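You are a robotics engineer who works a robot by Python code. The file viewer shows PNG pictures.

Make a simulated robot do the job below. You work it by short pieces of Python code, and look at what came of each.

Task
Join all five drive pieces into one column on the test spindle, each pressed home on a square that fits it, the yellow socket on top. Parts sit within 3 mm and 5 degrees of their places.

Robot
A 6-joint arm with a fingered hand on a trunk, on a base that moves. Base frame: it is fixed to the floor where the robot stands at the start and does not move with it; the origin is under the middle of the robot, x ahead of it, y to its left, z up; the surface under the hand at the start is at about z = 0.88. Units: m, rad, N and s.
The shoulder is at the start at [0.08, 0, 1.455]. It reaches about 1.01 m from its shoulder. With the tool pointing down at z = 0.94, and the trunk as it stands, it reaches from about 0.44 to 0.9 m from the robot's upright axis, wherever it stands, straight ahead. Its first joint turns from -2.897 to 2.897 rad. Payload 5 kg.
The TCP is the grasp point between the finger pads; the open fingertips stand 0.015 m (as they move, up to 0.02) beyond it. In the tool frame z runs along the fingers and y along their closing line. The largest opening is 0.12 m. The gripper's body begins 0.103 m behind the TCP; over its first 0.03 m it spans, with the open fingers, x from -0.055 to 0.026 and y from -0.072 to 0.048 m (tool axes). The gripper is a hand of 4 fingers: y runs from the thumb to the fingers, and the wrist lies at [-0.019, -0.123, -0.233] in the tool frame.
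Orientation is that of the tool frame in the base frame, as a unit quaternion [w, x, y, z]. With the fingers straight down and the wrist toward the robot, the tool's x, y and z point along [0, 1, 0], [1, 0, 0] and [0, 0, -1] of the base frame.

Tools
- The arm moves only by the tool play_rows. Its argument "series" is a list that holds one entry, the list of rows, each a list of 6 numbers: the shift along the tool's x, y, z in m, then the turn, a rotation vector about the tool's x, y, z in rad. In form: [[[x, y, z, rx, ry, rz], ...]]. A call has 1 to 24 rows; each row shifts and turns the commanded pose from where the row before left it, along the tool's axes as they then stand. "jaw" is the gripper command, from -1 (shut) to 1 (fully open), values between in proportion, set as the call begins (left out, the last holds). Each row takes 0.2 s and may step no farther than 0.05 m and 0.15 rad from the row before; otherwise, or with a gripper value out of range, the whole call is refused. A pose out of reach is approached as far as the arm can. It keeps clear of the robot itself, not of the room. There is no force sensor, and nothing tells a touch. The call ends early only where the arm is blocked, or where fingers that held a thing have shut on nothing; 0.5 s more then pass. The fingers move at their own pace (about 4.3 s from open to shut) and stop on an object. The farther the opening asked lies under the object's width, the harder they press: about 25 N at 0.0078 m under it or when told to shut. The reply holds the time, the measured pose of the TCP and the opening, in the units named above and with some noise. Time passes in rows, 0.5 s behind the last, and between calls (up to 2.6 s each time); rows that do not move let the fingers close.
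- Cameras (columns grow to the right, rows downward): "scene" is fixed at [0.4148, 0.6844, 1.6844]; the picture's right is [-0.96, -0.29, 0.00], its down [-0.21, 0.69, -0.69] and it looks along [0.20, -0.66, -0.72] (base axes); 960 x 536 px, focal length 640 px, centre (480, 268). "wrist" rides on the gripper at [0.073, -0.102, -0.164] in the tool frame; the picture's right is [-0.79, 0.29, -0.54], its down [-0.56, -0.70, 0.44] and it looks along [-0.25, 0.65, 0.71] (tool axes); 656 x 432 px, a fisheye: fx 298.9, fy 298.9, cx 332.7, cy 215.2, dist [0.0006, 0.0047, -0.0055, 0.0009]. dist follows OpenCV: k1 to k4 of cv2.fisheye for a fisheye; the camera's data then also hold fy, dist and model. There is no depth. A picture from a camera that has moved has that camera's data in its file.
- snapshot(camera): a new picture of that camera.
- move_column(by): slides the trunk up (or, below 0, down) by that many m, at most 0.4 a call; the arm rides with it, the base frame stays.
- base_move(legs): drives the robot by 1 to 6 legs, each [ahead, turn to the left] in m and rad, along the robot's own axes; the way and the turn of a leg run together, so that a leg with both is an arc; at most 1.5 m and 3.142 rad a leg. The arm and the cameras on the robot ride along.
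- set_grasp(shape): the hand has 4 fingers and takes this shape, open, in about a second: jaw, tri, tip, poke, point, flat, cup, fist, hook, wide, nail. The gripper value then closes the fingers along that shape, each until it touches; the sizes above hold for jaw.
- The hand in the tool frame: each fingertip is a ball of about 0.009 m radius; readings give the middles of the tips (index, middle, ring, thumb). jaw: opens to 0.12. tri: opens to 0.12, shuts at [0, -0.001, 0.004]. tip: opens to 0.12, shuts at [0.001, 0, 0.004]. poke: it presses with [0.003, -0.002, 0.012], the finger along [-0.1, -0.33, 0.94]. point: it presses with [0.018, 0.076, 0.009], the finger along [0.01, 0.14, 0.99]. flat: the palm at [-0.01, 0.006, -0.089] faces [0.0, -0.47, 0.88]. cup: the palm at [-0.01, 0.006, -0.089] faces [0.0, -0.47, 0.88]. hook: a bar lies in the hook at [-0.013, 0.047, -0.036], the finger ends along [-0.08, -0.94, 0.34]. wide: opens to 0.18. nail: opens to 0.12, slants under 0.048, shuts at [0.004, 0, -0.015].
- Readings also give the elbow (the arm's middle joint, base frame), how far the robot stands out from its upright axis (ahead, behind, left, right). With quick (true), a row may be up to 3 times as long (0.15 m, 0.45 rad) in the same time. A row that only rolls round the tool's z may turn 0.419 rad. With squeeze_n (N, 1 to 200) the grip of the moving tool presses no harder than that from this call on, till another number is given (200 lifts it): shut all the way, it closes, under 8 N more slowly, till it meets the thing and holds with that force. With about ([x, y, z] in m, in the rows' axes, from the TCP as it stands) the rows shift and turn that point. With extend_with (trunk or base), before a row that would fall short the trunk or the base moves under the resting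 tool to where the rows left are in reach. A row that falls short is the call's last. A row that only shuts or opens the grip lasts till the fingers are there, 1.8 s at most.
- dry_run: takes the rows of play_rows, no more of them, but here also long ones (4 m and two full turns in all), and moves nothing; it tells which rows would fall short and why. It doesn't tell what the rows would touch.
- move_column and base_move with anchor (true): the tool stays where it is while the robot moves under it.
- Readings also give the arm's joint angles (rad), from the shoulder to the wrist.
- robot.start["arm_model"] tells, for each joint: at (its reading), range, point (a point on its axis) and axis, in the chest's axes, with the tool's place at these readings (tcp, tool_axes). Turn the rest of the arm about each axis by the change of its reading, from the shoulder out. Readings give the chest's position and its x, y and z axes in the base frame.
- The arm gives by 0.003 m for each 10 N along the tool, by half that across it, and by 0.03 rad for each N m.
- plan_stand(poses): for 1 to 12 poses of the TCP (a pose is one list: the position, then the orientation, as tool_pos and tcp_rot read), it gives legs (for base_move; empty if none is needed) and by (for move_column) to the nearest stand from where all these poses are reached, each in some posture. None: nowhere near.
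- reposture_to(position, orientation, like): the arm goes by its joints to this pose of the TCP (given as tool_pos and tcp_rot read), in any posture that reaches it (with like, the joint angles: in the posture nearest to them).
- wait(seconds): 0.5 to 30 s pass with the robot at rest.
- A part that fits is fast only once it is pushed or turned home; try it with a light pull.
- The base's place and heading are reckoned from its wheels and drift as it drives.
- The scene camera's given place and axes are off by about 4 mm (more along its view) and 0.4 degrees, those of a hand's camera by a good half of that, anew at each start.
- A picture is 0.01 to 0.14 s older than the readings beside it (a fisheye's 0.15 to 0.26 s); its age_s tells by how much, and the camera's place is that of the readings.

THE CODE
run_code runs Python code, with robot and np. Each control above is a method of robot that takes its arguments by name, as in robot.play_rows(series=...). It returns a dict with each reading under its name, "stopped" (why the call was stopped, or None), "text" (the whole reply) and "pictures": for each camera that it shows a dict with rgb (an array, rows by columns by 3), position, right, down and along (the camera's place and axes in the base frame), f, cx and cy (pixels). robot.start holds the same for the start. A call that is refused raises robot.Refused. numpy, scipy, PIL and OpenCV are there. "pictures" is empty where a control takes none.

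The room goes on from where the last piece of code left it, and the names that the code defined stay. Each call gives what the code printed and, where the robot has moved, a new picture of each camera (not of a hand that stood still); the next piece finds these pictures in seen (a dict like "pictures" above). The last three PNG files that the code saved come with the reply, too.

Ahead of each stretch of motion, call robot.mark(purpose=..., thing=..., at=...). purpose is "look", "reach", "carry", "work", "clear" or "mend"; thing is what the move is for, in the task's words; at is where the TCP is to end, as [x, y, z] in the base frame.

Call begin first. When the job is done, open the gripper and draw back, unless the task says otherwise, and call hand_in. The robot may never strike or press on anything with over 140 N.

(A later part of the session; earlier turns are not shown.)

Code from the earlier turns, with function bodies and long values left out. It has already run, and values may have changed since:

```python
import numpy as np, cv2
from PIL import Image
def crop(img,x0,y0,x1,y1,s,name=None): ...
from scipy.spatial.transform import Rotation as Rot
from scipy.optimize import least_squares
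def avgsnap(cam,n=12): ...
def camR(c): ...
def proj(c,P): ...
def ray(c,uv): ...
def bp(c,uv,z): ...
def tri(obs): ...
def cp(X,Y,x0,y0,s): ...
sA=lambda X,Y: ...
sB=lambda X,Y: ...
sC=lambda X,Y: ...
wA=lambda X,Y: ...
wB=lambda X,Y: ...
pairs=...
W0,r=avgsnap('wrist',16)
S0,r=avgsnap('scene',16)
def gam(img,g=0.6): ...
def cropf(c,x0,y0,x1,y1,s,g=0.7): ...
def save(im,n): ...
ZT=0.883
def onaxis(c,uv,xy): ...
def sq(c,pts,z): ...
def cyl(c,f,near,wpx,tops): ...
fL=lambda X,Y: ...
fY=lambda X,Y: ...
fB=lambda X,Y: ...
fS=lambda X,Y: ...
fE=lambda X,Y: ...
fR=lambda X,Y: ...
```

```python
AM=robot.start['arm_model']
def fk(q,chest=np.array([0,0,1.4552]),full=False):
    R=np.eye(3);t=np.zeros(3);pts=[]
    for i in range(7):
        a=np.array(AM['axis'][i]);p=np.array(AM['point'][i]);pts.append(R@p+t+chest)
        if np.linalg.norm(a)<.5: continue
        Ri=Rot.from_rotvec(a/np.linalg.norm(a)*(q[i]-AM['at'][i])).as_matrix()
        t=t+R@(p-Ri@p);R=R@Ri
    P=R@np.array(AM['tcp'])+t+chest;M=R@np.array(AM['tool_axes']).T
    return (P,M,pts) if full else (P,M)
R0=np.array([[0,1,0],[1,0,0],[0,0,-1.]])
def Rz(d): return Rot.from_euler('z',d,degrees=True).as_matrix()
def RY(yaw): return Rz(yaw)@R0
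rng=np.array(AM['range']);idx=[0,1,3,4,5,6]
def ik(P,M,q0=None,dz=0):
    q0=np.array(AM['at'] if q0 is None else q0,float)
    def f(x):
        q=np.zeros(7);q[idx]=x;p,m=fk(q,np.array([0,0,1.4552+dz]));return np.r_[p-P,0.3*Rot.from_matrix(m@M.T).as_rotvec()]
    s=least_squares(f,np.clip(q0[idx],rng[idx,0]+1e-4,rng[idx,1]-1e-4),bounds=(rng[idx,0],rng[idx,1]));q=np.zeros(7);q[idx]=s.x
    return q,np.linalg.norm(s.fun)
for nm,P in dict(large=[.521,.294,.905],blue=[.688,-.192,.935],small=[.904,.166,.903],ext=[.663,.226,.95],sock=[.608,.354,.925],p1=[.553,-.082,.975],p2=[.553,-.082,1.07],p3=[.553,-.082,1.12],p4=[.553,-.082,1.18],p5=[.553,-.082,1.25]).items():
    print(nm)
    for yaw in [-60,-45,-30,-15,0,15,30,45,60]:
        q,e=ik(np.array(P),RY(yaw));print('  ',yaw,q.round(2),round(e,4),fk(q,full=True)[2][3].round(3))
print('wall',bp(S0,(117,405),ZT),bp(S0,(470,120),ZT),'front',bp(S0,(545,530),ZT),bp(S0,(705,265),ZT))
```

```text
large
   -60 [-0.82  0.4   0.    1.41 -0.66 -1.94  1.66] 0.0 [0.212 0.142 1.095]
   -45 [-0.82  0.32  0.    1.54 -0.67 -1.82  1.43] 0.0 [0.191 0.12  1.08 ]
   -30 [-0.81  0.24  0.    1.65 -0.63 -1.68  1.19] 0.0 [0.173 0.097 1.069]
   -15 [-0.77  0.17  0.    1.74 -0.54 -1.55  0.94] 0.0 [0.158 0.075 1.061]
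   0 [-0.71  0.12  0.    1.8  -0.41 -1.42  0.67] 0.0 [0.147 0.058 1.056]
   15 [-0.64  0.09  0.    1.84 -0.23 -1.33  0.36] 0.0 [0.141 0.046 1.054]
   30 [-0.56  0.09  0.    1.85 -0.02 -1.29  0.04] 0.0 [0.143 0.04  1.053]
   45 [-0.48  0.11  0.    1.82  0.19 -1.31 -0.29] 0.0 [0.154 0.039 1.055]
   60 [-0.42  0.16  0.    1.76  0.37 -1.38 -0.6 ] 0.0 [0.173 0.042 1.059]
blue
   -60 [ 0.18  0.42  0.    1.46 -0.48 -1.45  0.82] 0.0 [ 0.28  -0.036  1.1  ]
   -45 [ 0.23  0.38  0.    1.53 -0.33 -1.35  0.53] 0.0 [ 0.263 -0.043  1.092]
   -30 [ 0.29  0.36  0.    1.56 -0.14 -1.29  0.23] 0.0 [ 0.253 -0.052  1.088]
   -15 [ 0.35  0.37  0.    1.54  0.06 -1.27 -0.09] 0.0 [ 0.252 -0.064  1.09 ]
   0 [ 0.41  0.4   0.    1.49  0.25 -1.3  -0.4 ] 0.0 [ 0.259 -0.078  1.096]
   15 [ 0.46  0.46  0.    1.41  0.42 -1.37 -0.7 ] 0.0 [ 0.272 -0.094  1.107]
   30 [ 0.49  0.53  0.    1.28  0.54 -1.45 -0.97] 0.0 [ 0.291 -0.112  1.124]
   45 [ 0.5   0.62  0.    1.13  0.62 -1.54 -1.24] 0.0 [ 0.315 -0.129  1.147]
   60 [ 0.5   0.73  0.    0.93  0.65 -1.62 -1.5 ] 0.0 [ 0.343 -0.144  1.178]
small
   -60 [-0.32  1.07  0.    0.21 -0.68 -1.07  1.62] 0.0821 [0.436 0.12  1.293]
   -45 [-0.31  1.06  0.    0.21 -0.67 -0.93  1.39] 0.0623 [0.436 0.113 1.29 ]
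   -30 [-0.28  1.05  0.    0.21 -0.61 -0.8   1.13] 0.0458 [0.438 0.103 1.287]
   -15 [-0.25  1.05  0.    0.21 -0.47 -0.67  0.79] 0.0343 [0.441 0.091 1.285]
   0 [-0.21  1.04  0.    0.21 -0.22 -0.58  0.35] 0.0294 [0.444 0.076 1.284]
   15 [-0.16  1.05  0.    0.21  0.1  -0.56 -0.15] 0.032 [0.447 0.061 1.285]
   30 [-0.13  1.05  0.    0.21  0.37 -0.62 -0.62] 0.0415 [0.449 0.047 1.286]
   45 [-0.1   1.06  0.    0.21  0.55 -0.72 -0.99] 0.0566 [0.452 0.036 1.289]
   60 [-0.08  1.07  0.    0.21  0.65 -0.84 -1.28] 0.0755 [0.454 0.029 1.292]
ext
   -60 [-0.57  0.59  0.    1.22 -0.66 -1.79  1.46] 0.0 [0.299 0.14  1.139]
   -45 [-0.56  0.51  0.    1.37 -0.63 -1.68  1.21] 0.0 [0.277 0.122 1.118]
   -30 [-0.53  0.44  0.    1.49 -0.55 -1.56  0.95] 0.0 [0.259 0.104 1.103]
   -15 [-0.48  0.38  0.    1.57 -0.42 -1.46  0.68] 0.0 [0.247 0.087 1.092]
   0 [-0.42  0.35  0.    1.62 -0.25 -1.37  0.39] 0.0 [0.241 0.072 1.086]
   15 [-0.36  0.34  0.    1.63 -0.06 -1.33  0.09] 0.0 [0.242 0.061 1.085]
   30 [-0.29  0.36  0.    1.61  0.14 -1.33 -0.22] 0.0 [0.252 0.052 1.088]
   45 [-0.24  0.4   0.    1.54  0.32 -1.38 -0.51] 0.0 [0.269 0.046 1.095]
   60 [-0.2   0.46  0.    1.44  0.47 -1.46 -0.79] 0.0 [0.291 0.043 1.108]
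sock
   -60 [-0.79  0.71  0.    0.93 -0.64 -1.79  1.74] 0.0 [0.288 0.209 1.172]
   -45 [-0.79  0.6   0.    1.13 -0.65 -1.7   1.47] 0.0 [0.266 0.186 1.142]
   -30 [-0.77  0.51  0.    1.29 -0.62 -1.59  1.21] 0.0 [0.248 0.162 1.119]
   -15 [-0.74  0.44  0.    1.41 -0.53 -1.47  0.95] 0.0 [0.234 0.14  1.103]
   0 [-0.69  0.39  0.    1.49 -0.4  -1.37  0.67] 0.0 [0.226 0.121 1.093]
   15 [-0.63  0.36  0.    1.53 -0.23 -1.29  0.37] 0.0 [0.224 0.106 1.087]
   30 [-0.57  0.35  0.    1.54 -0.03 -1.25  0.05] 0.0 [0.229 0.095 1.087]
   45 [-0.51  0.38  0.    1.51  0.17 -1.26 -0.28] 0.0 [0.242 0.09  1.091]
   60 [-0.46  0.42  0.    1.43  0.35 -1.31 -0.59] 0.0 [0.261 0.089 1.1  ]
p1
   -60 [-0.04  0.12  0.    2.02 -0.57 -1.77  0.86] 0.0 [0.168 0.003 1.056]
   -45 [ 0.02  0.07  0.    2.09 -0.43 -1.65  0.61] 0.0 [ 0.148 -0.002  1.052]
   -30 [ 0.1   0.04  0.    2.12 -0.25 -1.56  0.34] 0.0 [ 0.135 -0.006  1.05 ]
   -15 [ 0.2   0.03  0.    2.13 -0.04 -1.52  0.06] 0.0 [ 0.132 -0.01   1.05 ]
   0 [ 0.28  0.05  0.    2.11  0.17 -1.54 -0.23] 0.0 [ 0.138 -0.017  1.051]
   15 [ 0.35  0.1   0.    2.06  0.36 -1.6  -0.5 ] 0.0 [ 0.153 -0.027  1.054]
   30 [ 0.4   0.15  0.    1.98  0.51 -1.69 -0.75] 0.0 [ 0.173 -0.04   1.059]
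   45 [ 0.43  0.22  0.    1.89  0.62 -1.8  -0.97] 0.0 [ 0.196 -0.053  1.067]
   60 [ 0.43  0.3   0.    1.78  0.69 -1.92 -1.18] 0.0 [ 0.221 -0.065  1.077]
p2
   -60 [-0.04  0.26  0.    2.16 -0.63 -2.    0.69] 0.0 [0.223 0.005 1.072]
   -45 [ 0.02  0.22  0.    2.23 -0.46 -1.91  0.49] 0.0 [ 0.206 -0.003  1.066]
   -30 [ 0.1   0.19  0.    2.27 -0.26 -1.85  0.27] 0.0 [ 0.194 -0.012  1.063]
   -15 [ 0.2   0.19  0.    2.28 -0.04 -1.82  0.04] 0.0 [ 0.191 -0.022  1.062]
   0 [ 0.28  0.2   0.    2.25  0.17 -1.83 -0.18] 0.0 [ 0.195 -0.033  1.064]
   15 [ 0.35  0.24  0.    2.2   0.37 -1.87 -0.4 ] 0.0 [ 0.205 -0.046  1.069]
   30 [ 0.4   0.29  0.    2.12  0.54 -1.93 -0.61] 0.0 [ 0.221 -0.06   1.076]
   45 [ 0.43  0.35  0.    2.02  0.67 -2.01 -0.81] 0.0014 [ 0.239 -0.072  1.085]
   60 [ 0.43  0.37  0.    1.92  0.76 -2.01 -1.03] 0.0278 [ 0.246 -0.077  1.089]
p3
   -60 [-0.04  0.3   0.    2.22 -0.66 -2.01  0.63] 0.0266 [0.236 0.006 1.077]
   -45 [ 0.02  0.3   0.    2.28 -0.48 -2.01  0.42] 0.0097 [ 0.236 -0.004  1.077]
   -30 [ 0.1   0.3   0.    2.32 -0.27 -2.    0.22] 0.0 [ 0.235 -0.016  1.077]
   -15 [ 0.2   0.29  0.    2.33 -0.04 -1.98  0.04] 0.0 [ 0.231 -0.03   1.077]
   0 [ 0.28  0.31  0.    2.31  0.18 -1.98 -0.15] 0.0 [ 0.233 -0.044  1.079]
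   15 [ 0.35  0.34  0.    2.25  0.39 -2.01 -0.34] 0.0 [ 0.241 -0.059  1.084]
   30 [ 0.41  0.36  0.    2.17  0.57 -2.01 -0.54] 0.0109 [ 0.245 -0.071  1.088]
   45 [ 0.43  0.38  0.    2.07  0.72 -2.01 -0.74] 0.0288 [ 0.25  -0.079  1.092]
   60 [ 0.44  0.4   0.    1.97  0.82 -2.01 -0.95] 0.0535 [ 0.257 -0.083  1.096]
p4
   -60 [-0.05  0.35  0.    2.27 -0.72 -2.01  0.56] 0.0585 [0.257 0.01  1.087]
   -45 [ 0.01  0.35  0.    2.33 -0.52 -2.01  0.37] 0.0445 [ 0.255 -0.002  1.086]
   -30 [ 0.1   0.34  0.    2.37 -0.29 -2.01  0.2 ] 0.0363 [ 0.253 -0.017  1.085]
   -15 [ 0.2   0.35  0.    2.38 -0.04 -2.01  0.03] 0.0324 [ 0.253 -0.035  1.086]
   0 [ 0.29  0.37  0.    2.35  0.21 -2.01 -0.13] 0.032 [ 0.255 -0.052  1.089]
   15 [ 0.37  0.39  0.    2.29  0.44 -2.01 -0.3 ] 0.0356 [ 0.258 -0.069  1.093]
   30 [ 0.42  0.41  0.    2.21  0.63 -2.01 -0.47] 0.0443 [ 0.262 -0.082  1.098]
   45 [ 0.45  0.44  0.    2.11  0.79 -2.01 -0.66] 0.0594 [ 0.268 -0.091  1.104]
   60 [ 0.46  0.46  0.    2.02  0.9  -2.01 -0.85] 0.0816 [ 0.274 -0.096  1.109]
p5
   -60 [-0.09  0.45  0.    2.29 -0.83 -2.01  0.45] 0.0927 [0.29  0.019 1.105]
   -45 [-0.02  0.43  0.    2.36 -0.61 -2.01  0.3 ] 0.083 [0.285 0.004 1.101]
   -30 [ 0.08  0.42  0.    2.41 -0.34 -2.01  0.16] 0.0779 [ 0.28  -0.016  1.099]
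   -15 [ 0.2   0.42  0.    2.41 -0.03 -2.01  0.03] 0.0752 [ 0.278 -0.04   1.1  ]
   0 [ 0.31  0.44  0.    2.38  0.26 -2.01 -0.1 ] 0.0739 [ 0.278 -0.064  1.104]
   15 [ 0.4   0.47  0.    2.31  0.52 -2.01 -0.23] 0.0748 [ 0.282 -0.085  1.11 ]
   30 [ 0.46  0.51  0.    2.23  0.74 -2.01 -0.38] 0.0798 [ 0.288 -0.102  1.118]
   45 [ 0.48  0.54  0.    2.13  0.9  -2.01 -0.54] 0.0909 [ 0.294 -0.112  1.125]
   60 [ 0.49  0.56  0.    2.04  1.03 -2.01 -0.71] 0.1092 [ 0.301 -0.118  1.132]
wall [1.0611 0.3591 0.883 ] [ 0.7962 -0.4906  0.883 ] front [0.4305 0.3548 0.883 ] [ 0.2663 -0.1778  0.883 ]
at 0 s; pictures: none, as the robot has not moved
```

```python
from scipy.interpolate import PchipInterpolator
CMD={'P':np.array([0.5859,-0.1030,1.1154]),'R':RY(0)}
LOG=[]
def quatR(q): return Rot.from_quat([q[1],q[2],q[3],q[0]]).as_matrix()
def show(r):
    P=np.array(r['tool_pos']);M=quatR(r['tcp_rot'])
    print('t',r['time'],'pos',P,'err mm',((P-CMD['P'])*1e3).round(1),'roterr deg',np.degrees(Rot.from_matrix(M@CMD['R'].T).as_rotvec()).round(2),'gap',r['finger_gap'],'stopped',r['stopped'])
    print('   tips',r['fingertips'],'q',r['joint angles'],'chest',r['chest position'])
    LOG.append((dict(CMD),{k:v for k,v in r.items() if k!='pictures'}))
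def torows(poses):
    P,R=CMD['P'].copy(),CMD['R'].copy();rows=[]
    for p,m in poses:
        rows.append([float(x) for x in np.r_[R.T@(p-P),Rot.from_matrix(R.T@m).as_rotvec()]]);P,R=p,m
    return rows
def path(way,R1=None,step=0.04,rstep=0.12,n=None,rspan=(0,1),blend=0.04):
    pts=[CMD['P']]+[np.array(w,float) for w in way];R1=CMD['R'] if R1 is None else R1
    D=[pts[0]]
    for i in range(1,len(pts)-1):
        a,b,c=pts[i-1:i+2];la,lc=np.linalg.norm(b-a),np.linalg.norm(c-b)
        A=b+(a-b)/la*min(blend,la*.5);C=b+(c-b)/lc*min(blend,lc*.5)
        D+=[(1-t)**2*A+2*t*(1-t)*b+t*t*C for t in np.linspace(0,1,12)]
    D=np.array(D+[pts[-1]]);s=np.r_[0,np.cumsum(np.linalg.norm(np.diff(D,axis=0),axis=1)+1e-12)]
    rv=Rot.from_matrix(R1@CMD['R'].T).as_rotvec()
    if n is None: n=int(np.ceil(max(s[-1]/step,np.linalg.norm(rv)/rstep/(rspan[1]-rspan[0]))+1.4))
    w=np.minimum(1,np.minimum(np.arange(1,n+1),np.arange(n,0,-1))/3.);u=np.cumsum(w)/w.sum()
    return [(np.array([np.interp(x*s[-1],s,D[:,k]) for k in range(3)]),Rot.from_rotvec(rv*np.clip((x-rspan[0])/(rspan[1]-rspan[0]),0,1)).as_matrix()@CMD['R']) for x in u]
def play(poses,**kw):
    rows=torows(poses);assert len(rows)<=24,len(rows)
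    r=robot.play_rows(series=[rows],**kw);CMD['P'],CMD['R']=poses[-1][0].copy(),poses[-1][1].copy();show(r)
    if r['stopped']: print(r['text'])
    global LAST;LAST=r
    return r
def hold(n): return [(CMD['P'].copy(),CMD['R'].copy())]*n
def jaw(g): return g/0.06-1
robot.mark(purpose='reach',thing='large reducer (first drive piece)',at=[0.522,0.294,0.907])
r=robot.set_grasp(shape='tri');show(r)
r=play(path([[0.53,0.24,1.06],[0.522,0.294,0.99]],RY(-18)),jaw=jaw(0.075))
print(r['text'])
W1,_=avgsnap('wrist');S1,_=avgsnap('scene')
```

```text
t 0.9 pos [ 0.5855 -0.1031  1.1152] err mm [-0.4 -0.1 -0.2] roterr deg [ 0.    0.   -0.08] gap 0.1184 stopped None
   tips [[0.0113, 0.0682, 0.0038], [-0.0105, 0.0689, 0.0046], [-0.0331, -0.0086, -0.0635], [-0.0002, -0.0702, 0.0024]] q [0.309, 0.363, 0.0, 2.187, 0.195, -1.92, -0.182] chest [-0.0004, -0.0001, 1.4552]
t 4.0 pos [0.5243 0.2954 0.9907] err mm [2.3 1.4 0.7] roterr deg [-0.25 -0.04 -0.23] gap 0.0746 stopped None
   tips [[0.0108, 0.0462, 0.0054], [-0.0119, 0.0457, 0.0053], [-0.0332, -0.0082, -0.0646], [-0.0001, -0.0477, 0.0049]] q [-0.778, 0.262, 0.0, 1.88, -0.581, -1.773, 0.866] chest [-0.0002, 0.0004, 1.4552]
time: 4.0
tool_pos: [0.5243, 0.2954, 0.9907]
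tcp_rot: [0.002, 0.81, 0.586, -0.001]
finger_gap: 0.0746
shape: tri
fingertips: [[0.0108, 0.0462, 0.0054], [-0.0119, 0.0457, 0.0053], [-0.0332, -0.0082, -0.0646], [-0.0001, -0.0477, 0.0049]]
joint angles: [-0.778, 0.262, 0.0, 1.88, -0.581, -1.773, 0.866]
elbow: [0.1831, 0.0989, 1.0719]
joints allow a turn about the tool's z of: [0.524, -2.443]
trunk travel left (down, up): [-0.734, 0.106]
robot x, y, heading: [0.0021, 0.0, -0.003]
stands out: [0.603, 0.296, 0.422, 0.338]
chest position: [-0.0002, 0.0004, 1.4552]
chest axes: [[1.0, 0.0, -0.0001], [0.0, 1.0, -0.0003], [0.0001, 0.0003, 1.0]]
at 4 s; pictures: scene, wrist
```

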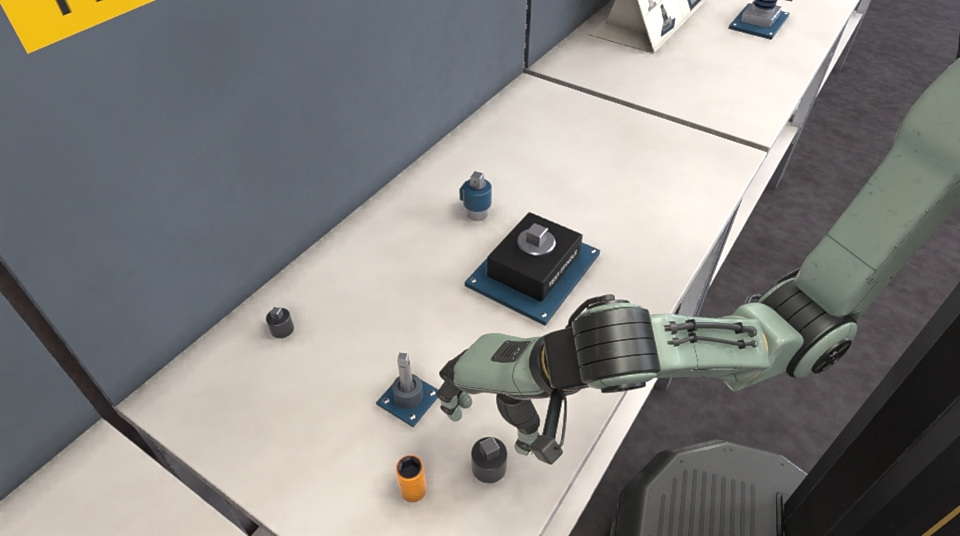

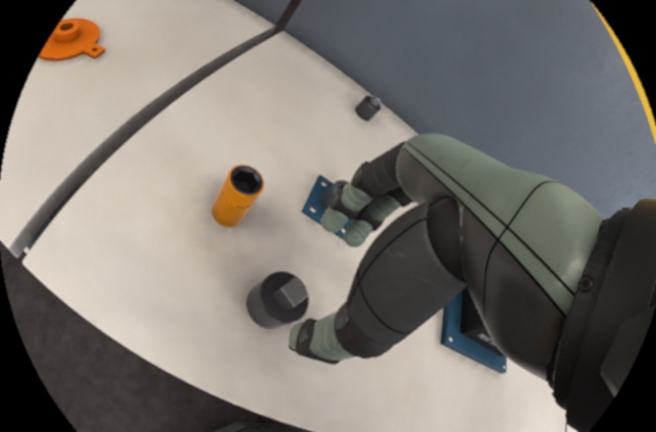

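```python
from scipy.ndimage import map_coordinates, spline_filter
# all parameters in mm and degrees
PAR=dict(zt=883.,
 L_r=22.7,L_h=38,L_a=9.4,L_s=20, B_r1=18.7,B_h1=25,B_r2=25.5,B_h2=65,B_r3=14.5,B_h=72,B_a=9.4,B_s=20,
 R_r=17.7,R_h=31,R_a=6.3,R_s=14.5, E_r0=12,E_h0=25,E_r=8.2,E_h=86,E_a=6.3,E_s=14.5,Y_r=16.3,Y_h=62.6,Y_x=12,Y_d=12,
 S_px=75,S_py=96,S_ph=8,S_bx=52.5,S_by=68,S_bh=56,S_r=31,S_d0=60,S_h=70.5,S_a=12.7,S_s=23,S_dy=0,H_p=34,H_ph=4,H_r=21,H_h=34,H_ri=13.3,
 L_x=522,L_y=294,L_w=45,B_x=688,B_y=-191.6,B_w=85,R_x=904,R_y=165,R_w=2,E_x=664,E_y=226,E_w=10,Y_px=608,Y_py=354,Y_w=41,S_x=552.5,S_y=-82,S_w=-16.7,H_x=665,H_y=226,H_w=-16.7)
for c in ['sc','wr']:
    for k in 'xyzabc': PAR[c+'_'+k]=0.
def solids(kind,p):
    if kind=='L': return [('cyl',p['L_r'],p['L_r'],0,p['L_h'],0),('box',p['L_a'],p['L_a'],p['L_h'],p['L_h']+p['L_s'],0)]
    if kind=='R': return [('cyl',p['R_r'],p['R_r'],0,p['R_h'],0),('box',p['R_a'],p['R_a'],p['R_h'],p['R_h']+p['R_s'],0)]
    if kind=='B': return [('cyl',p['B_r1'],p['B_r1'],0,p['B_h1'],0),('cyl',p['B_r2'],p['B_r2'],p['B_h1'],p['B_h2'],0),('cyl',p['B_r3'],p['B_r3'],p['B_h2'],p['B_h'],0),('box',p['B_a'],p['B_a'],p['B_h'],p['B_h']+p['B_s'],0)]
    if kind=='E': return [('cyl',p['E_r0'],p['E_r0'],0,p['E_h0'],0),('cyl',p['E_r'],p['E_r'],p['E_h0'],p['E_h'],0),('box',p['E_a'],p['E_a'],p['E_h'],p['E_h']+p['E_s'],0)]
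    if kind=='Y': return [('cyl',p['Y_r'],p['Y_r'],0,p['Y_h'],0),('hex',p['Y_x'],p['Y_x'],p['Y_h']-p['Y_d'],p['Y_h'],0)]
    if kind=='S': return [('box',p['S_px'],p['S_py'],0,p['S_ph'],0),('box',p['S_bx'],p['S_by'],p['S_ph'],p['S_bh'],0),('cyl',p['S_r'],p['S_r'],p['S_d0'],p['S_h'],0),('box',p['S_a'],p['S_a'],p['S_h'],p['S_h']+p['S_s'],p['S_dy'])]
    if kind=='H': return [('box',p['H_p'],p['H_p'],0,p['H_ph'],0),('cyl',p['H_r'],p['H_r'],p['H_ph'],p['H_h'],0)]
def opose(name,p):
    k=name[0]
    if name=='Y': return np.array([p['Y_px'],p['Y_py'],p['zt']]),np.eye(3),p['Y_w']
    z=p.get(name+'_z',p['zt']+(p['H_ph'] if name=='E' else 0))
    T=Rot.from_rotvec(np.radians([p.get(name+'_tx',0),p.get(name+'_ty',0),0])).as_matrix()
    return np.array([p[name+'_x'],p[name+'_y'],z]),T,p[name+'_w']
def truecam(c,p,vn=None):
    pre='wr' if c.get('model')=='fisheye' else 'sc';R=camR(c)
    d=np.array([p[pre+'_'+k]+p.get(f'{vn}_n{k}',0) for k in 'xyzabc'])
    R2=Rot.from_rotvec(np.radians(d[3:])).as_matrix().T@R
    q={k:v for k,v in c.items() if k not in('rgb','rgbf','spl')};q['position']=c['position']+R.T@d[:3]*1e-3;q['right'],q['down'],q['along']=R2
    return q
def edge_samples(name,p,campos,pxmm):
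    O,T,w=opose(name,p);cl=T.T@(campos*1e3-O);out=[]
    for i,(ty,hx,hy,z0,z1,dy) in enumerate(solids(name[0],p)):
        def line(a,b,L,tag):
            n=int(L*pxmm/1.3);m=min(.4,1.6/pxmm/L)
            a=np.array(a,float);b=np.array(b,float)
            for t in np.linspace(m,1-m,max(min(n,30),1)): out.append((i,*(a+t*(b-a)),*(a+(t+.01)*(b-a)),tag))
        if ty=='cyl':
            for ww in (0,1):
                for t in np.linspace(0,2*np.pi,int(min(90,2*np.pi*hx*pxmm/1.3)),endpoint=False): out.append((i,np.cos(t),np.sin(t),ww,np.cos(t+.01),np.sin(t+.01),ww,ww))
            az=np.arctan2(cl[1],cl[0]);D=np.hypot(cl[0],cl[1])
            if D>hx:
                for s in(-1,1):
                    t=az+s*np.arccos(hx/D);line((np.cos(t),np.sin(t),0),(np.cos(t),np.sin(t),1),abs(z1-z0)*.7+.1,2)
        elif ty=='box':
            C=[(1,1),(-1,1),(-1,-1),(1,-1)]
            for j in range(4):
                for ww in(0,1): line((*C[j],ww),(*C[(j+1)%4],ww),2*(hx if j%2==0 else hy),ww)
                line((*C[j],0),(*C[j],1),abs(z1-z0)*.7+.1,2)
        else:
            for j in range(6): line((np.cos(j*np.pi/3),np.sin(j*np.pi/3),1),(np.cos((j+1)*np.pi/3),np.sin((j+1)*np.pi/3),1),hx,1)
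    return np.array(out)
def pts3(name,p,si,uvw):
    O,T,w=opose(name,p);S=solids(name[0],p);A=np.array([s[1:] for s in S],float)[si]
    ang=np.radians(np.array([0 if s[0]=='cyl' else w+s[5] for s in S]))[si]
    x=uvw[:,0]*A[:,0];y=uvw[:,1]*A[:,1]
    return (O+np.c_[x*np.cos(ang)-y*np.sin(ang),x*np.sin(ang)+y*np.cos(ang),A[:,2]+uvw[:,2]*(A[:,3]-A[:,2])]@T.T)*1e-3
def hidden(P,campos,names,p):
    d=campos-P;d/=np.linalg.norm(d,axis=1)[:,None];ts=np.r_[np.arange(.3,6,.4),np.arange(6,150,1.5)]
    Q=P[:,None]*1e3+d[:,None]*ts[None,:,None];H=np.zeros(len(P),bool);e=.12
    for n in names:
        O,T,w=opose(n,p);Lq=(Q-O)@T
        for ty,hx,hy,z0,z1,dy in solids(n[0],p):
            inz=(Lq[...,2]>z0+e)&(Lq[...,2]<z1-e)
            if ty=='cyl': H|=(inz&(np.hypot(Lq[...,0],Lq[...,1])<hx-e)).any(1)
            elif ty=='box':
                M=Lq@Rz(w+dy);H|=(inz&(abs(M[...,0])<hx-e)&(abs(M[...,1])<hy-e)).any(1)
    return H
VIEWS={}
def addview(vn,c,objs,polys=(),skip=()):
    m=np.zeros(c['rgb'].shape[:2],np.uint8)
    for pl in polys: cv2.fillPoly(m,[np.round(np.array(pl)).astype(np.int32)],1)
    if c.get('model')=='fisheye':
        yy,xx=np.mgrid[:m.shape[0],:m.shape[1]];m[np.hypot(xx-c['cx'],yy-c['cy'])>326]=1
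    m[:4]=1;m[-4:]=1;m[:,:4]=1;m[:,-4:]=1
    VIEWS[vn]=dict(c=c,objs=list(objs),mask=m,skip=set(skip),spl=[spline_filter(c['rgbf'][...,k].astype(float)) for k in range(3)])
def visible(vn,name,p):
    V=VIEWS[vn];c=truecam(V['c'],p,vn);O,_,_=opose(name,p);pxmm=c['f']/np.linalg.norm(c['position']*1e3-O)
    E=edge_samples(name,p,c['position'],pxmm);si=E[:,0].astype(int)
    P=pts3(name,p,si,E[:,1:4]);P2=pts3(name,p,si,E[:,4:7]);uv=proj(c,P);t=proj(c,P2)-uv;t/=np.linalg.norm(t,axis=1)[:,None]
    h,w=V['mask'].shape;ok=V['mask'][np.clip(uv[:,1].round().astype(int),0,h-1),np.clip(uv[:,0].round().astype(int),0,w-1)]==0
    ok&=~hidden(P,c['position'],V['objs'],p)
    return E[ok],uv[ok],t[ok]
def measure(vn,name,p,L=2.,thr=3.5,sep=2.6):
    V=VIEWS[vn];E,uv,t=visible(vn,name,p)
    if len(E)==0: return None
    n=np.c_[-t[:,1],t[:,0]]
    D=uv[None]-uv[:,None];dn=(D*n[:,None]).sum(2);dt=(D*t[:,None]).sum(2)
    crowded=((abs(dt)<1.0)&(abs(dn)>.5)&(abs(dn)<sep)).any(1)
    s=np.arange(-L-.5,L+.51,.125)
    prof=0
    for o in(-.6,0,.6):
        X=uv[:,None]+n[:,None]*s[None,:,None]+t[:,None]*o
        prof=prof+np.stack([map_coordinates(sp,[X[...,1],X[...,0]],prefilter=False,mode='nearest') for sp in V['spl']],-1)/3
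    g=np.linalg.norm(prof[:,8:]-prof[:,:-8],axis=2)/np.sqrt(3);ss=s[4:-4]
    pk=np.zeros_like(g,bool);pk[:,1:-1]=(g[:,1:-1]>=g[:,:-2])&(g[:,1:-1]>=g[:,2:])
    sc_=g*pk*np.exp(-.5*(ss/(L*.7))**2);j=np.clip(sc_.argmax(1),1,len(ss)-2);ii=np.arange(len(j));gm=g[ii,j]*pk[ii,j]
    off=ss[j]+.125*np.clip(.5*(g[ii,j-1]-g[ii,j+1])/(g[ii,j-1]-2*g[ii,j]+g[ii,j+1]-1e-9),-1,1)
    ok=(gm>thr)&~crowded&np.array([(name,int(e[0])) not in V['skip'] and (name,int(e[0]),int(e[7])) not in V['skip'] for e in E])
    if not ok.any(): return None
    return dict(vn=vn,name=name,si=E[ok,0].astype(int),uvw=E[ok,1:4],tag=E[ok,7],m=(uv+n*off[:,None])[ok],n=n[ok],w=np.minimum(1,gm[ok]/20)**.7)
def resid(M,p,cams):
    return ((proj(cams[M['vn']],pts3(M['name'],p,M['si'],M['uvw']))-M['m'])*M['n']).sum(1)
PRI={}
for k in 'xyz': PRI['sc_'+k]=(0,5);PRI['wr_'+k]=(0,2.5)
for k in 'abc': PRI['sc_'+k]=(0,.4);PRI['wr_'+k]=(0,.25)
def fit(vns,free,Ls=(3,2,1.5),only=None,verbose=True,sig=.45):
    global MEAS
    x00={k:PAR[k] for k in free}
    for L in Ls:
        MEAS=[m for vn in vns for n in VIEWS[vn]['objs'] if (only is None or n in only) for m in [measure(vn,n,PAR,L)] if m]
        def f(x):
            p=dict(PAR);p.update(zip(free,x));cams={vn:truecam(VIEWS[vn]['c'],p,vn) for vn in vns}
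            r=np.concatenate([resid(M,p,cams) for M in MEAS]);w=np.concatenate([M['w'] for M in MEAS]);cs=.2*L
            r=np.sign(r)*cs*np.sqrt(np.log1p((r/cs)**2))*w/sig
            return np.r_[r,[(p[k]-PRI.get(k,(x00[k],6))[0])/PRI.get(k,(0,6))[1] for k in free]]
        x0=np.array([PAR[k] for k in free],float)
        s=least_squares(lambda d:f(x0+d),np.zeros(len(free)),max_nfev=15);PAR.update(zip(free,x0+s.x))
    sd=np.sqrt(np.diag(np.linalg.inv(s.jac.T@s.jac)))
    if verbose:
        print(', '.join(f'{k}={PAR[k]:.2f}±{e:.2f}' for k,e in zip(free,sd) if verbose==2 or '_n' not in k))
        cams={vn:truecam(VIEWS[vn]['c'],PAR,vn) for vn in vns}
        print(' '.join(f"{M['vn']}/{M['name']}:{len(M['w'])},{np.median(abs(resid(M,PAR,cams))):.2f}" for M in MEAS))
def overlay(vn,names,size=520,g=.7,pad=10,dots=True,box=None):
    V=VIEWS[vn];U=[visible(vn,n,PAR)[1] for n in names];A=np.vstack(U)
    if box is None:
        c=(A.min(0)+A.max(0))/2;h=int((A.max(0)-A.min(0)).max()/2+pad);x0,y0=int(c[0]-h),int(c[1]-h);wd=2*h
    else: x0,y0,wd=box
    s=size/wd
    im=gam(cv2.warpAffine(V['c']['rgbf'],np.array([[s,0,-x0*s],[0,s,-y0*s]],float),(size,size),flags=cv2.INTER_CUBIC),g).copy()
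    if dots:
        for u in A: cv2.circle(im,tuple(np.round((u-[x0,y0])*s).astype(int).tolist()),1,(255,0,0),-1)
    cv2.putText(im,f'{vn} {x0},{y0},{wd}',(5,15),0,.5,(0,120,0),1)
    return im
def grid(ims,nc,name):
    while len(ims)%nc: ims.append(ims[0]*0)
    save(np.vstack([np.hstack(ims[i:i+nc]) for i in range(0,len(ims),nc)]),name)
addview('S0',S0,'LBREYSH',skip=[('E',0),('E',1,0)])
addview('W0',W0,'LBREYSH',polys=[[(272,385),(280,345),(325,312),(345,275),(352,235),(328,205),(410,128),(656,190),(656,432),(290,432)]],skip=[('E',0),('E',1,0)])
addview('W1',W1,'LRYSH',polys=[[(285,352),(287,322),(335,305),(352,255),(318,232),(322,185),(410,128),(656,190),(656,432),(540,385),(497,352),(465,293),(420,328),(350,370)]])
free=[c+'_'+k for c in('sc','wr') for k in 'xyzabc']+['zt','L_x','L_y','B_x','B_y','R_x','R_y','E_x','E_y','Y_px','Y_py','S_x','S_y','H_x','H_y']
fit(['S0','W0','W1'],free,Ls=(5,4,3))
grid([overlay(v,n,400) for v,n in [('S0','L'),('S0','B'),('S0','R'),('S0','EH'),('S0','Y'),('S0','S'),('W0','S'),('W0','EH'),('W0','B'),('W1','L'),('W1','Y'),('W1','R')]],4,'a.png')
```

```text
sc_x=-18.59±1.30, sc_y=-10.42±1.84, sc_z=-1.16±1.79, sc_a=-0.51±0.05, sc_b=-0.02±0.06, sc_c=0.13±0.05, wr_x=0.51±1.56, wr_y=-11.24±1.31, wr_z=11.59±1.64, wr_a=0.30±0.05, wr_b=-0.16±0.04, wr_c=0.33±0.04, zt=884.49±2.11, L_x=540.89±0.82, L_y=298.75±1.20, B_x=705.91±0.88, B_y=-185.82±1.08, R_x=922.70±0.67, R_y=169.51±0.87, E_x=682.15±0.75, E_y=230.00±1.08, Y_px=626.18±0.79, Y_py=358.06±1.12, S_x=568.91±0.87, S_y=-75.08±1.19, H_x=682.26±0.76, H_y=230.32±1.08
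S0/L:167,0.46 S0/B:144,0.55 S0/R:102,0.39 S0/E:63,0.30 S0/Y:147,0.30 S0/S:443,0.60 S0/H:121,0.19 W0/L:22,0.31 W0/B:113,0.55 W0/R:77,0.22 W0/E:56,0.18 W0/Y:29,0.28 W0/S:397,0.80 W0/H:136,0.17 W1/L:201,0.32 W1/R:80,0.33 W1/Y:190,0.78 W1/S:119,1.34 W1/H:13,0.33
at 4 s; pictures: a.png
```

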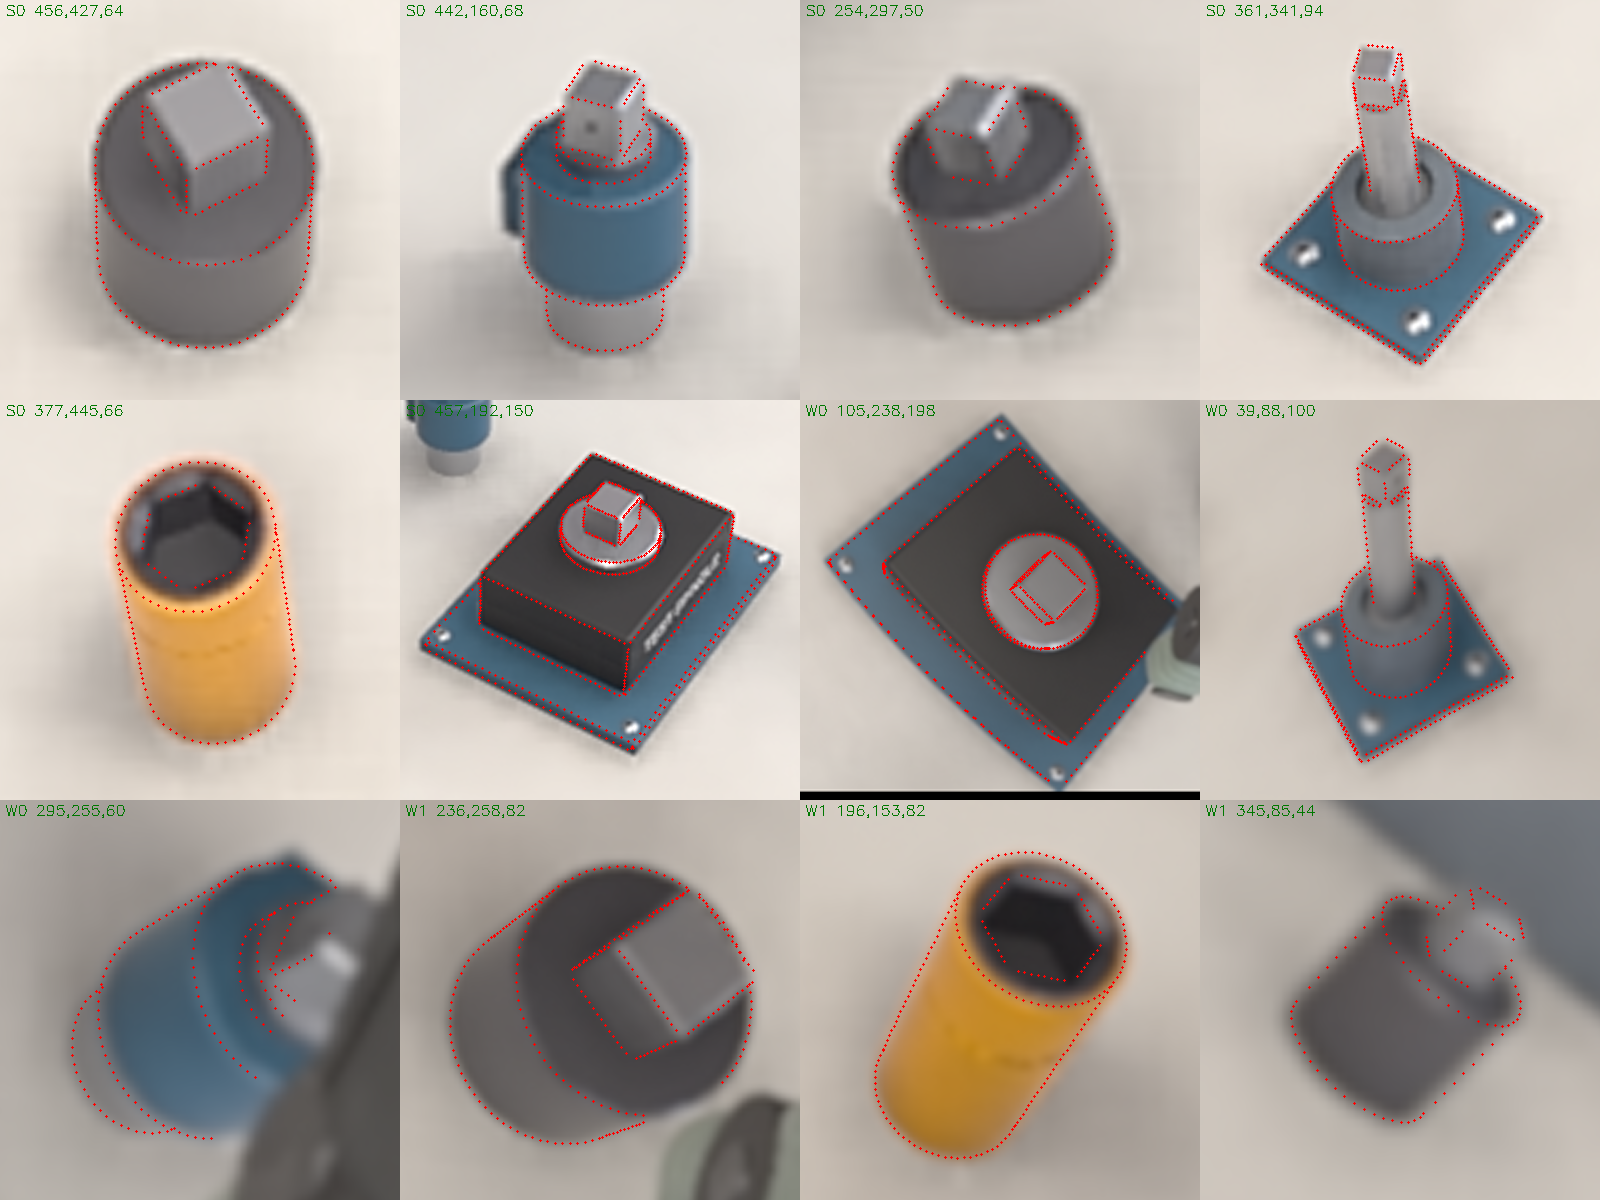

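```python
_measure0=measure
def measure(vn,name,p,L=2.,**kw):
    M=_measure0(vn,name,p,L,**kw)
    if M is None: return None
    V=VIEWS[vn];g=V['c']['rgbf'].mean(2)
    a=M['m']+1.8*M['n'];b=M['m']-1.8*M['n']
    A=map_coordinates(g,[a[:,1],a[:,0]],order=1,mode='nearest');B=map_coordinates(g,[b[:,1],b[:,0]],order=1,mode='nearest')
    M['con']=(A-B)/(A+B);M['bk']='wr_bias' if V['c'].get('model') else 'sc_bias';return M
def resid(M,p,cams):
    return ((proj(cams[M['vn']],pts3(M['name'],p,M['si'],M['uvw']))-M['m'])*M['n']).sum(1)-p[M['bk']]*M['con']
PAR.update(wr_bias=0,sc_bias=0);PRI['wr_bias']=(0,1);PRI['sc_bias']=(0,1);PRI['zt']=(881,5)
def vnoise(vn):
    out=[]
    for k in 'xyzabc':
        n=f'{vn}_n{k}';PAR.setdefault(n,0.);PRI[n]=(0,.35 if k in 'xyz' else .06);out.append(n)
    return out
CAMP=[c+'_'+k for c in('sc','wr') for k in list('xyzabc')+['bias']]
DIMS=[k for k in PAR if k[0] in 'LBREYSH' and k[1]=='_' and k not in('E_r0','E_h0','H_ri','Y_d')]
for k in DIMS: PRI[k]=(PAR[k],30 if k in('L_x','L_y','B_x','B_y','R_x','R_y','E_x','E_y','Y_px','Y_py','S_x','S_y','H_x','H_y') else 4)
VIEWS['W1']['skip']|={('H',1)}
import time;t0=time.time()
fit(['S0','W0','W1'],CAMP+['zt']+DIMS+vnoise('W0')+vnoise('W1'),Ls=(4,3,2,1.5),sig=.8);print(time.time()-t0)
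grid([overlay(v,n,400) for v,n in [('S0','L'),('S0','B'),('S0','R'),('S0','EH'),('S0','Y'),('S0','S'),('W0','S'),('W1','S'),('W0','B'),('W1','L'),('W1','Y'),('W1','R')]],4,'a.png')
grid([overlay('W1','Y',700,dots=False,g=.5),overlay('W1','L',700,dots=False)],2,'b.png')
```

```text
sc_x=-5.03±2.44, sc_y=-2.37±2.38, sc_z=-7.40±2.55, sc_a=-0.08±0.09, sc_b=0.02±0.10, sc_c=0.10±0.10, sc_bias=0.90±0.13, wr_x=1.02±2.05, wr_y=0.45±2.12, wr_z=2.60±2.05, wr_a=0.00±0.09, wr_b=-0.01±0.08, wr_c=0.19±0.09, wr_bias=1.37±0.19, zt=879.89±2.24, L_r=23.96±0.14, L_h=38.68±0.60, L_a=9.44±0.14, L_s=19.82±0.49, B_r1=19.77±0.41, B_h1=28.87±0.73, B_r2=26.55±0.29, B_h2=70.85±0.73, B_r3=13.02±1.30, B_h=73.76±2.73, B_a=9.45±0.38, B_s=21.10±2.74, R_r=18.63±0.20, R_h=34.09±0.52, R_a=6.32±0.27, R_s=13.76±0.74, E_r=8.38±0.17, E_h=85.00±2.47, E_a=6.47±0.24, E_s=13.94±2.46, Y_r=16.21±0.12, Y_h=65.14±0.48, Y_x=11.48±0.31, S_px=79.60±0.23, S_py=99.60±0.27, S_ph=11.95±0.45, S_bx=53.99±0.20, S_by=68.59±0.29, S_bh=60.68±0.59, S_r=31.32±0.15, S_d0=69.44±0.55, S_h=69.65±0.54, S_a=12.37±0.24, S_s=24.38±0.55, S_dy=1.17±1.64, H_p=34.73±0.29, H_ph=5.48±0.61, H_r=21.04±0.18, H_h=35.19±0.55, L_x=526.68±2.06, L_y=295.03±1.98, L_w=45.60±1.37, B_x=693.34±2.14, B_y=-194.57±2.10, B_w=83.57±2.02, R_x=911.79±1.82, R_y=164.47±1.67, R_w=2.37±2.98, E_x=669.51±1.90, E_y=226.26±1.85, E_w=10.12±3.12, Y_px=612.71±1.96, Y_py=355.64±1.87, Y_w=40.74±3.21, S_x=555.29±2.15, S_y=-82.45±2.06, S_w=-16.74±0.14, H_x=669.44±1.92, H_y=226.41±1.84, H_w=-16.77±0.55
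S0/L:179,0.11 S0/B:150,0.12 S0/R:106,0.10 S0/E:61,0.13 S0/Y:149,0.27 S0/S:532,0.12 S0/H:123,0.12 W0/L:23,0.23 W0/B:106,0.17 W0/R:78,0.09 W0/E:52,0.09 W0/Y:29,0.65 W0/S:494,0.14 W0/H:73,0.12 W1/L:172,0.16 W1/R:79,0.14 W1/Y:177,0.27 W1/S:140,0.24 W1/H:29,0.10
14.70658254623413
at 4 s; pictures: a.png, b.png
```

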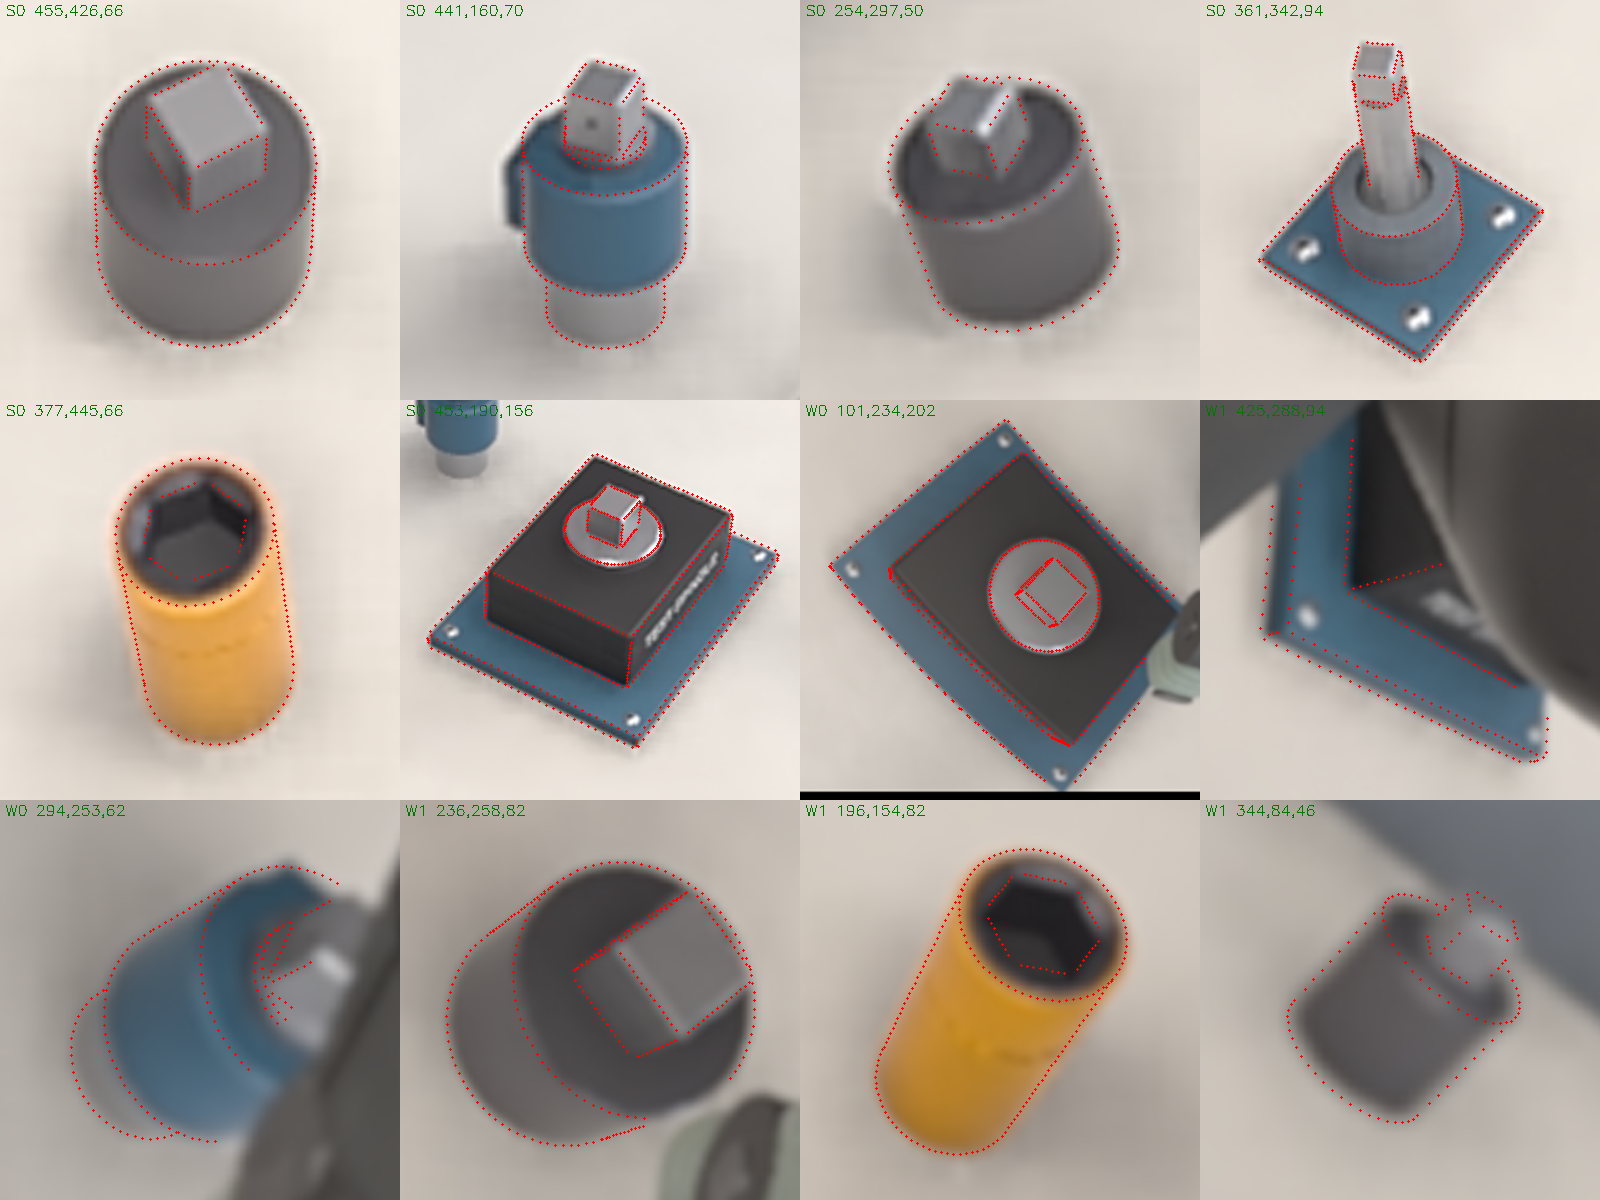

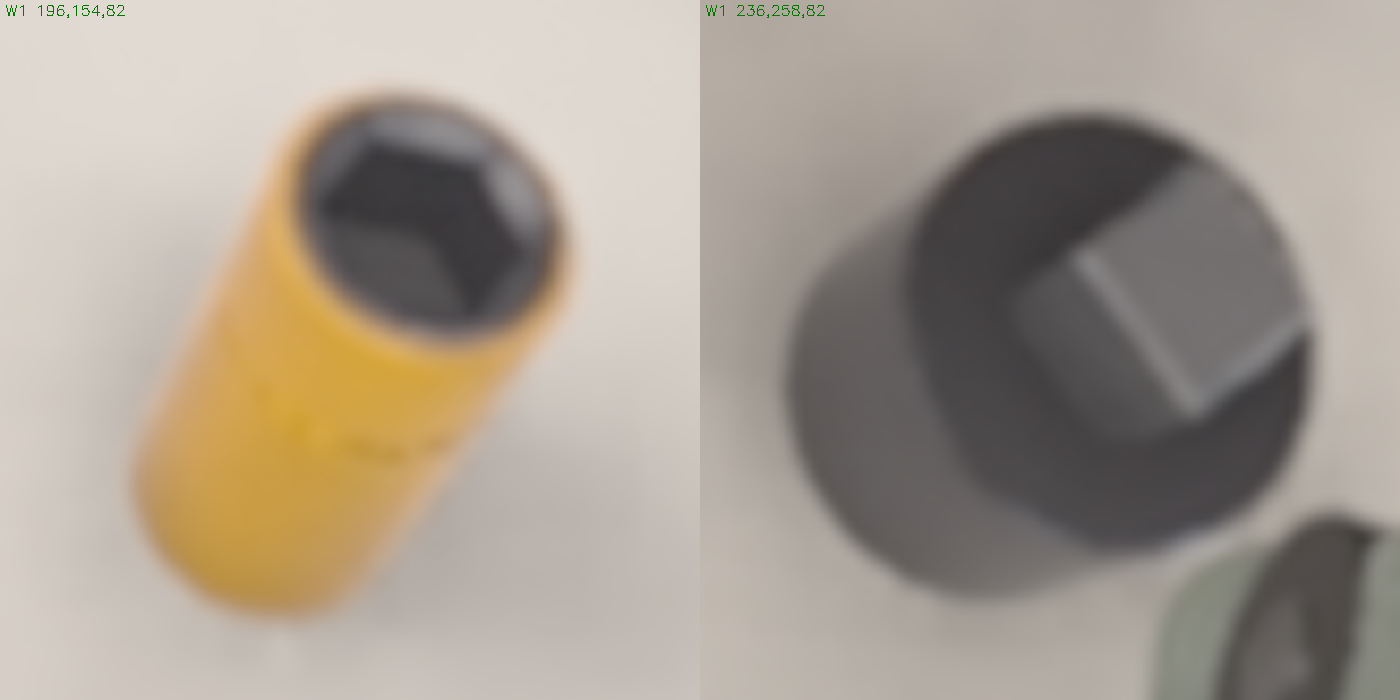

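```python
CMD['P']=np.array([0.5242,0.2953,0.9906])
robot.mark(purpose='reach',thing='large reducer (first drive piece)',at=[0.526,0.295,0.907])
r=play(path([[0.526,0.295,0.907]],n=6))
W2,_=avgsnap('wrist');S2,_=avgsnap('scene')
def tipsworld(r): return np.array(r['tool_pos'])+np.array(r['fingertips'])@quatR(r['tcp_rot']).T
def zoom(c,x0,y0,wd,size=700,g=.7,r=None,ticks=True):
    s=size/wd
    im=gam(cv2.warpAffine(c['rgbf'],np.array([[s,0,-x0*s],[0,s,-y0*s]],float),(size,size),flags=cv2.INTER_CUBIC),g).copy()
    if r is not None:
        tc=truecam(c,PAR)
        for P in tipsworld(r):
            d=P-tc['position'];d/=np.linalg.norm(d);a=np.cross(d,[0,0,1]);a/=np.linalg.norm(a);b=np.cross(d,a)
            for u in proj(tc,[P+.009*(a*np.cos(t)+b*np.sin(t)) for t in np.linspace(0,6.28,40)]): cv2.circle(im,tuple(np.round((u-[x0,y0])*s).astype(int).tolist()),1,(255,0,255),-1)
    if ticks:
        for x in range((x0//20+1)*20,x0+wd,20): X=int((x-x0)*s);cv2.line(im,(X,0),(X,8),(255,0,0));cv2.putText(im,str(x),(X-14,22),0,.45,(255,0,0),1)
        for y in range((y0//20+1)*20,y0+wd,20): Y=int((y-y0)*s);cv2.line(im,(0,Y),(8,Y),(255,0,0));cv2.putText(im,str(y),(10,Y+5),0,.45,(255,0,0),1)
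    return im
grid([zoom(W2,250,180,200,r=r),zoom(S2,420,380,140,r=r)],2,'a.png')
```

```text
t 5.7 pos [0.5258 0.2965 0.9295] err mm [-0.2  1.5 22.5] roterr deg [1.74 2.68 0.09] gap 0.0754 stopped None
   tips [[0.0108, 0.0462, 0.0054], [-0.0119, 0.0457, 0.0053], [-0.0332, -0.0082, -0.0646], [-0.0018, -0.0515, 0.0029]] q [-0.745, 0.232, 0.0, 1.745, -0.501, -1.641, 0.941] chest [-0.0027, -0.0026, 1.4564]
at 6 s; pictures: scene, wrist, a.png
```

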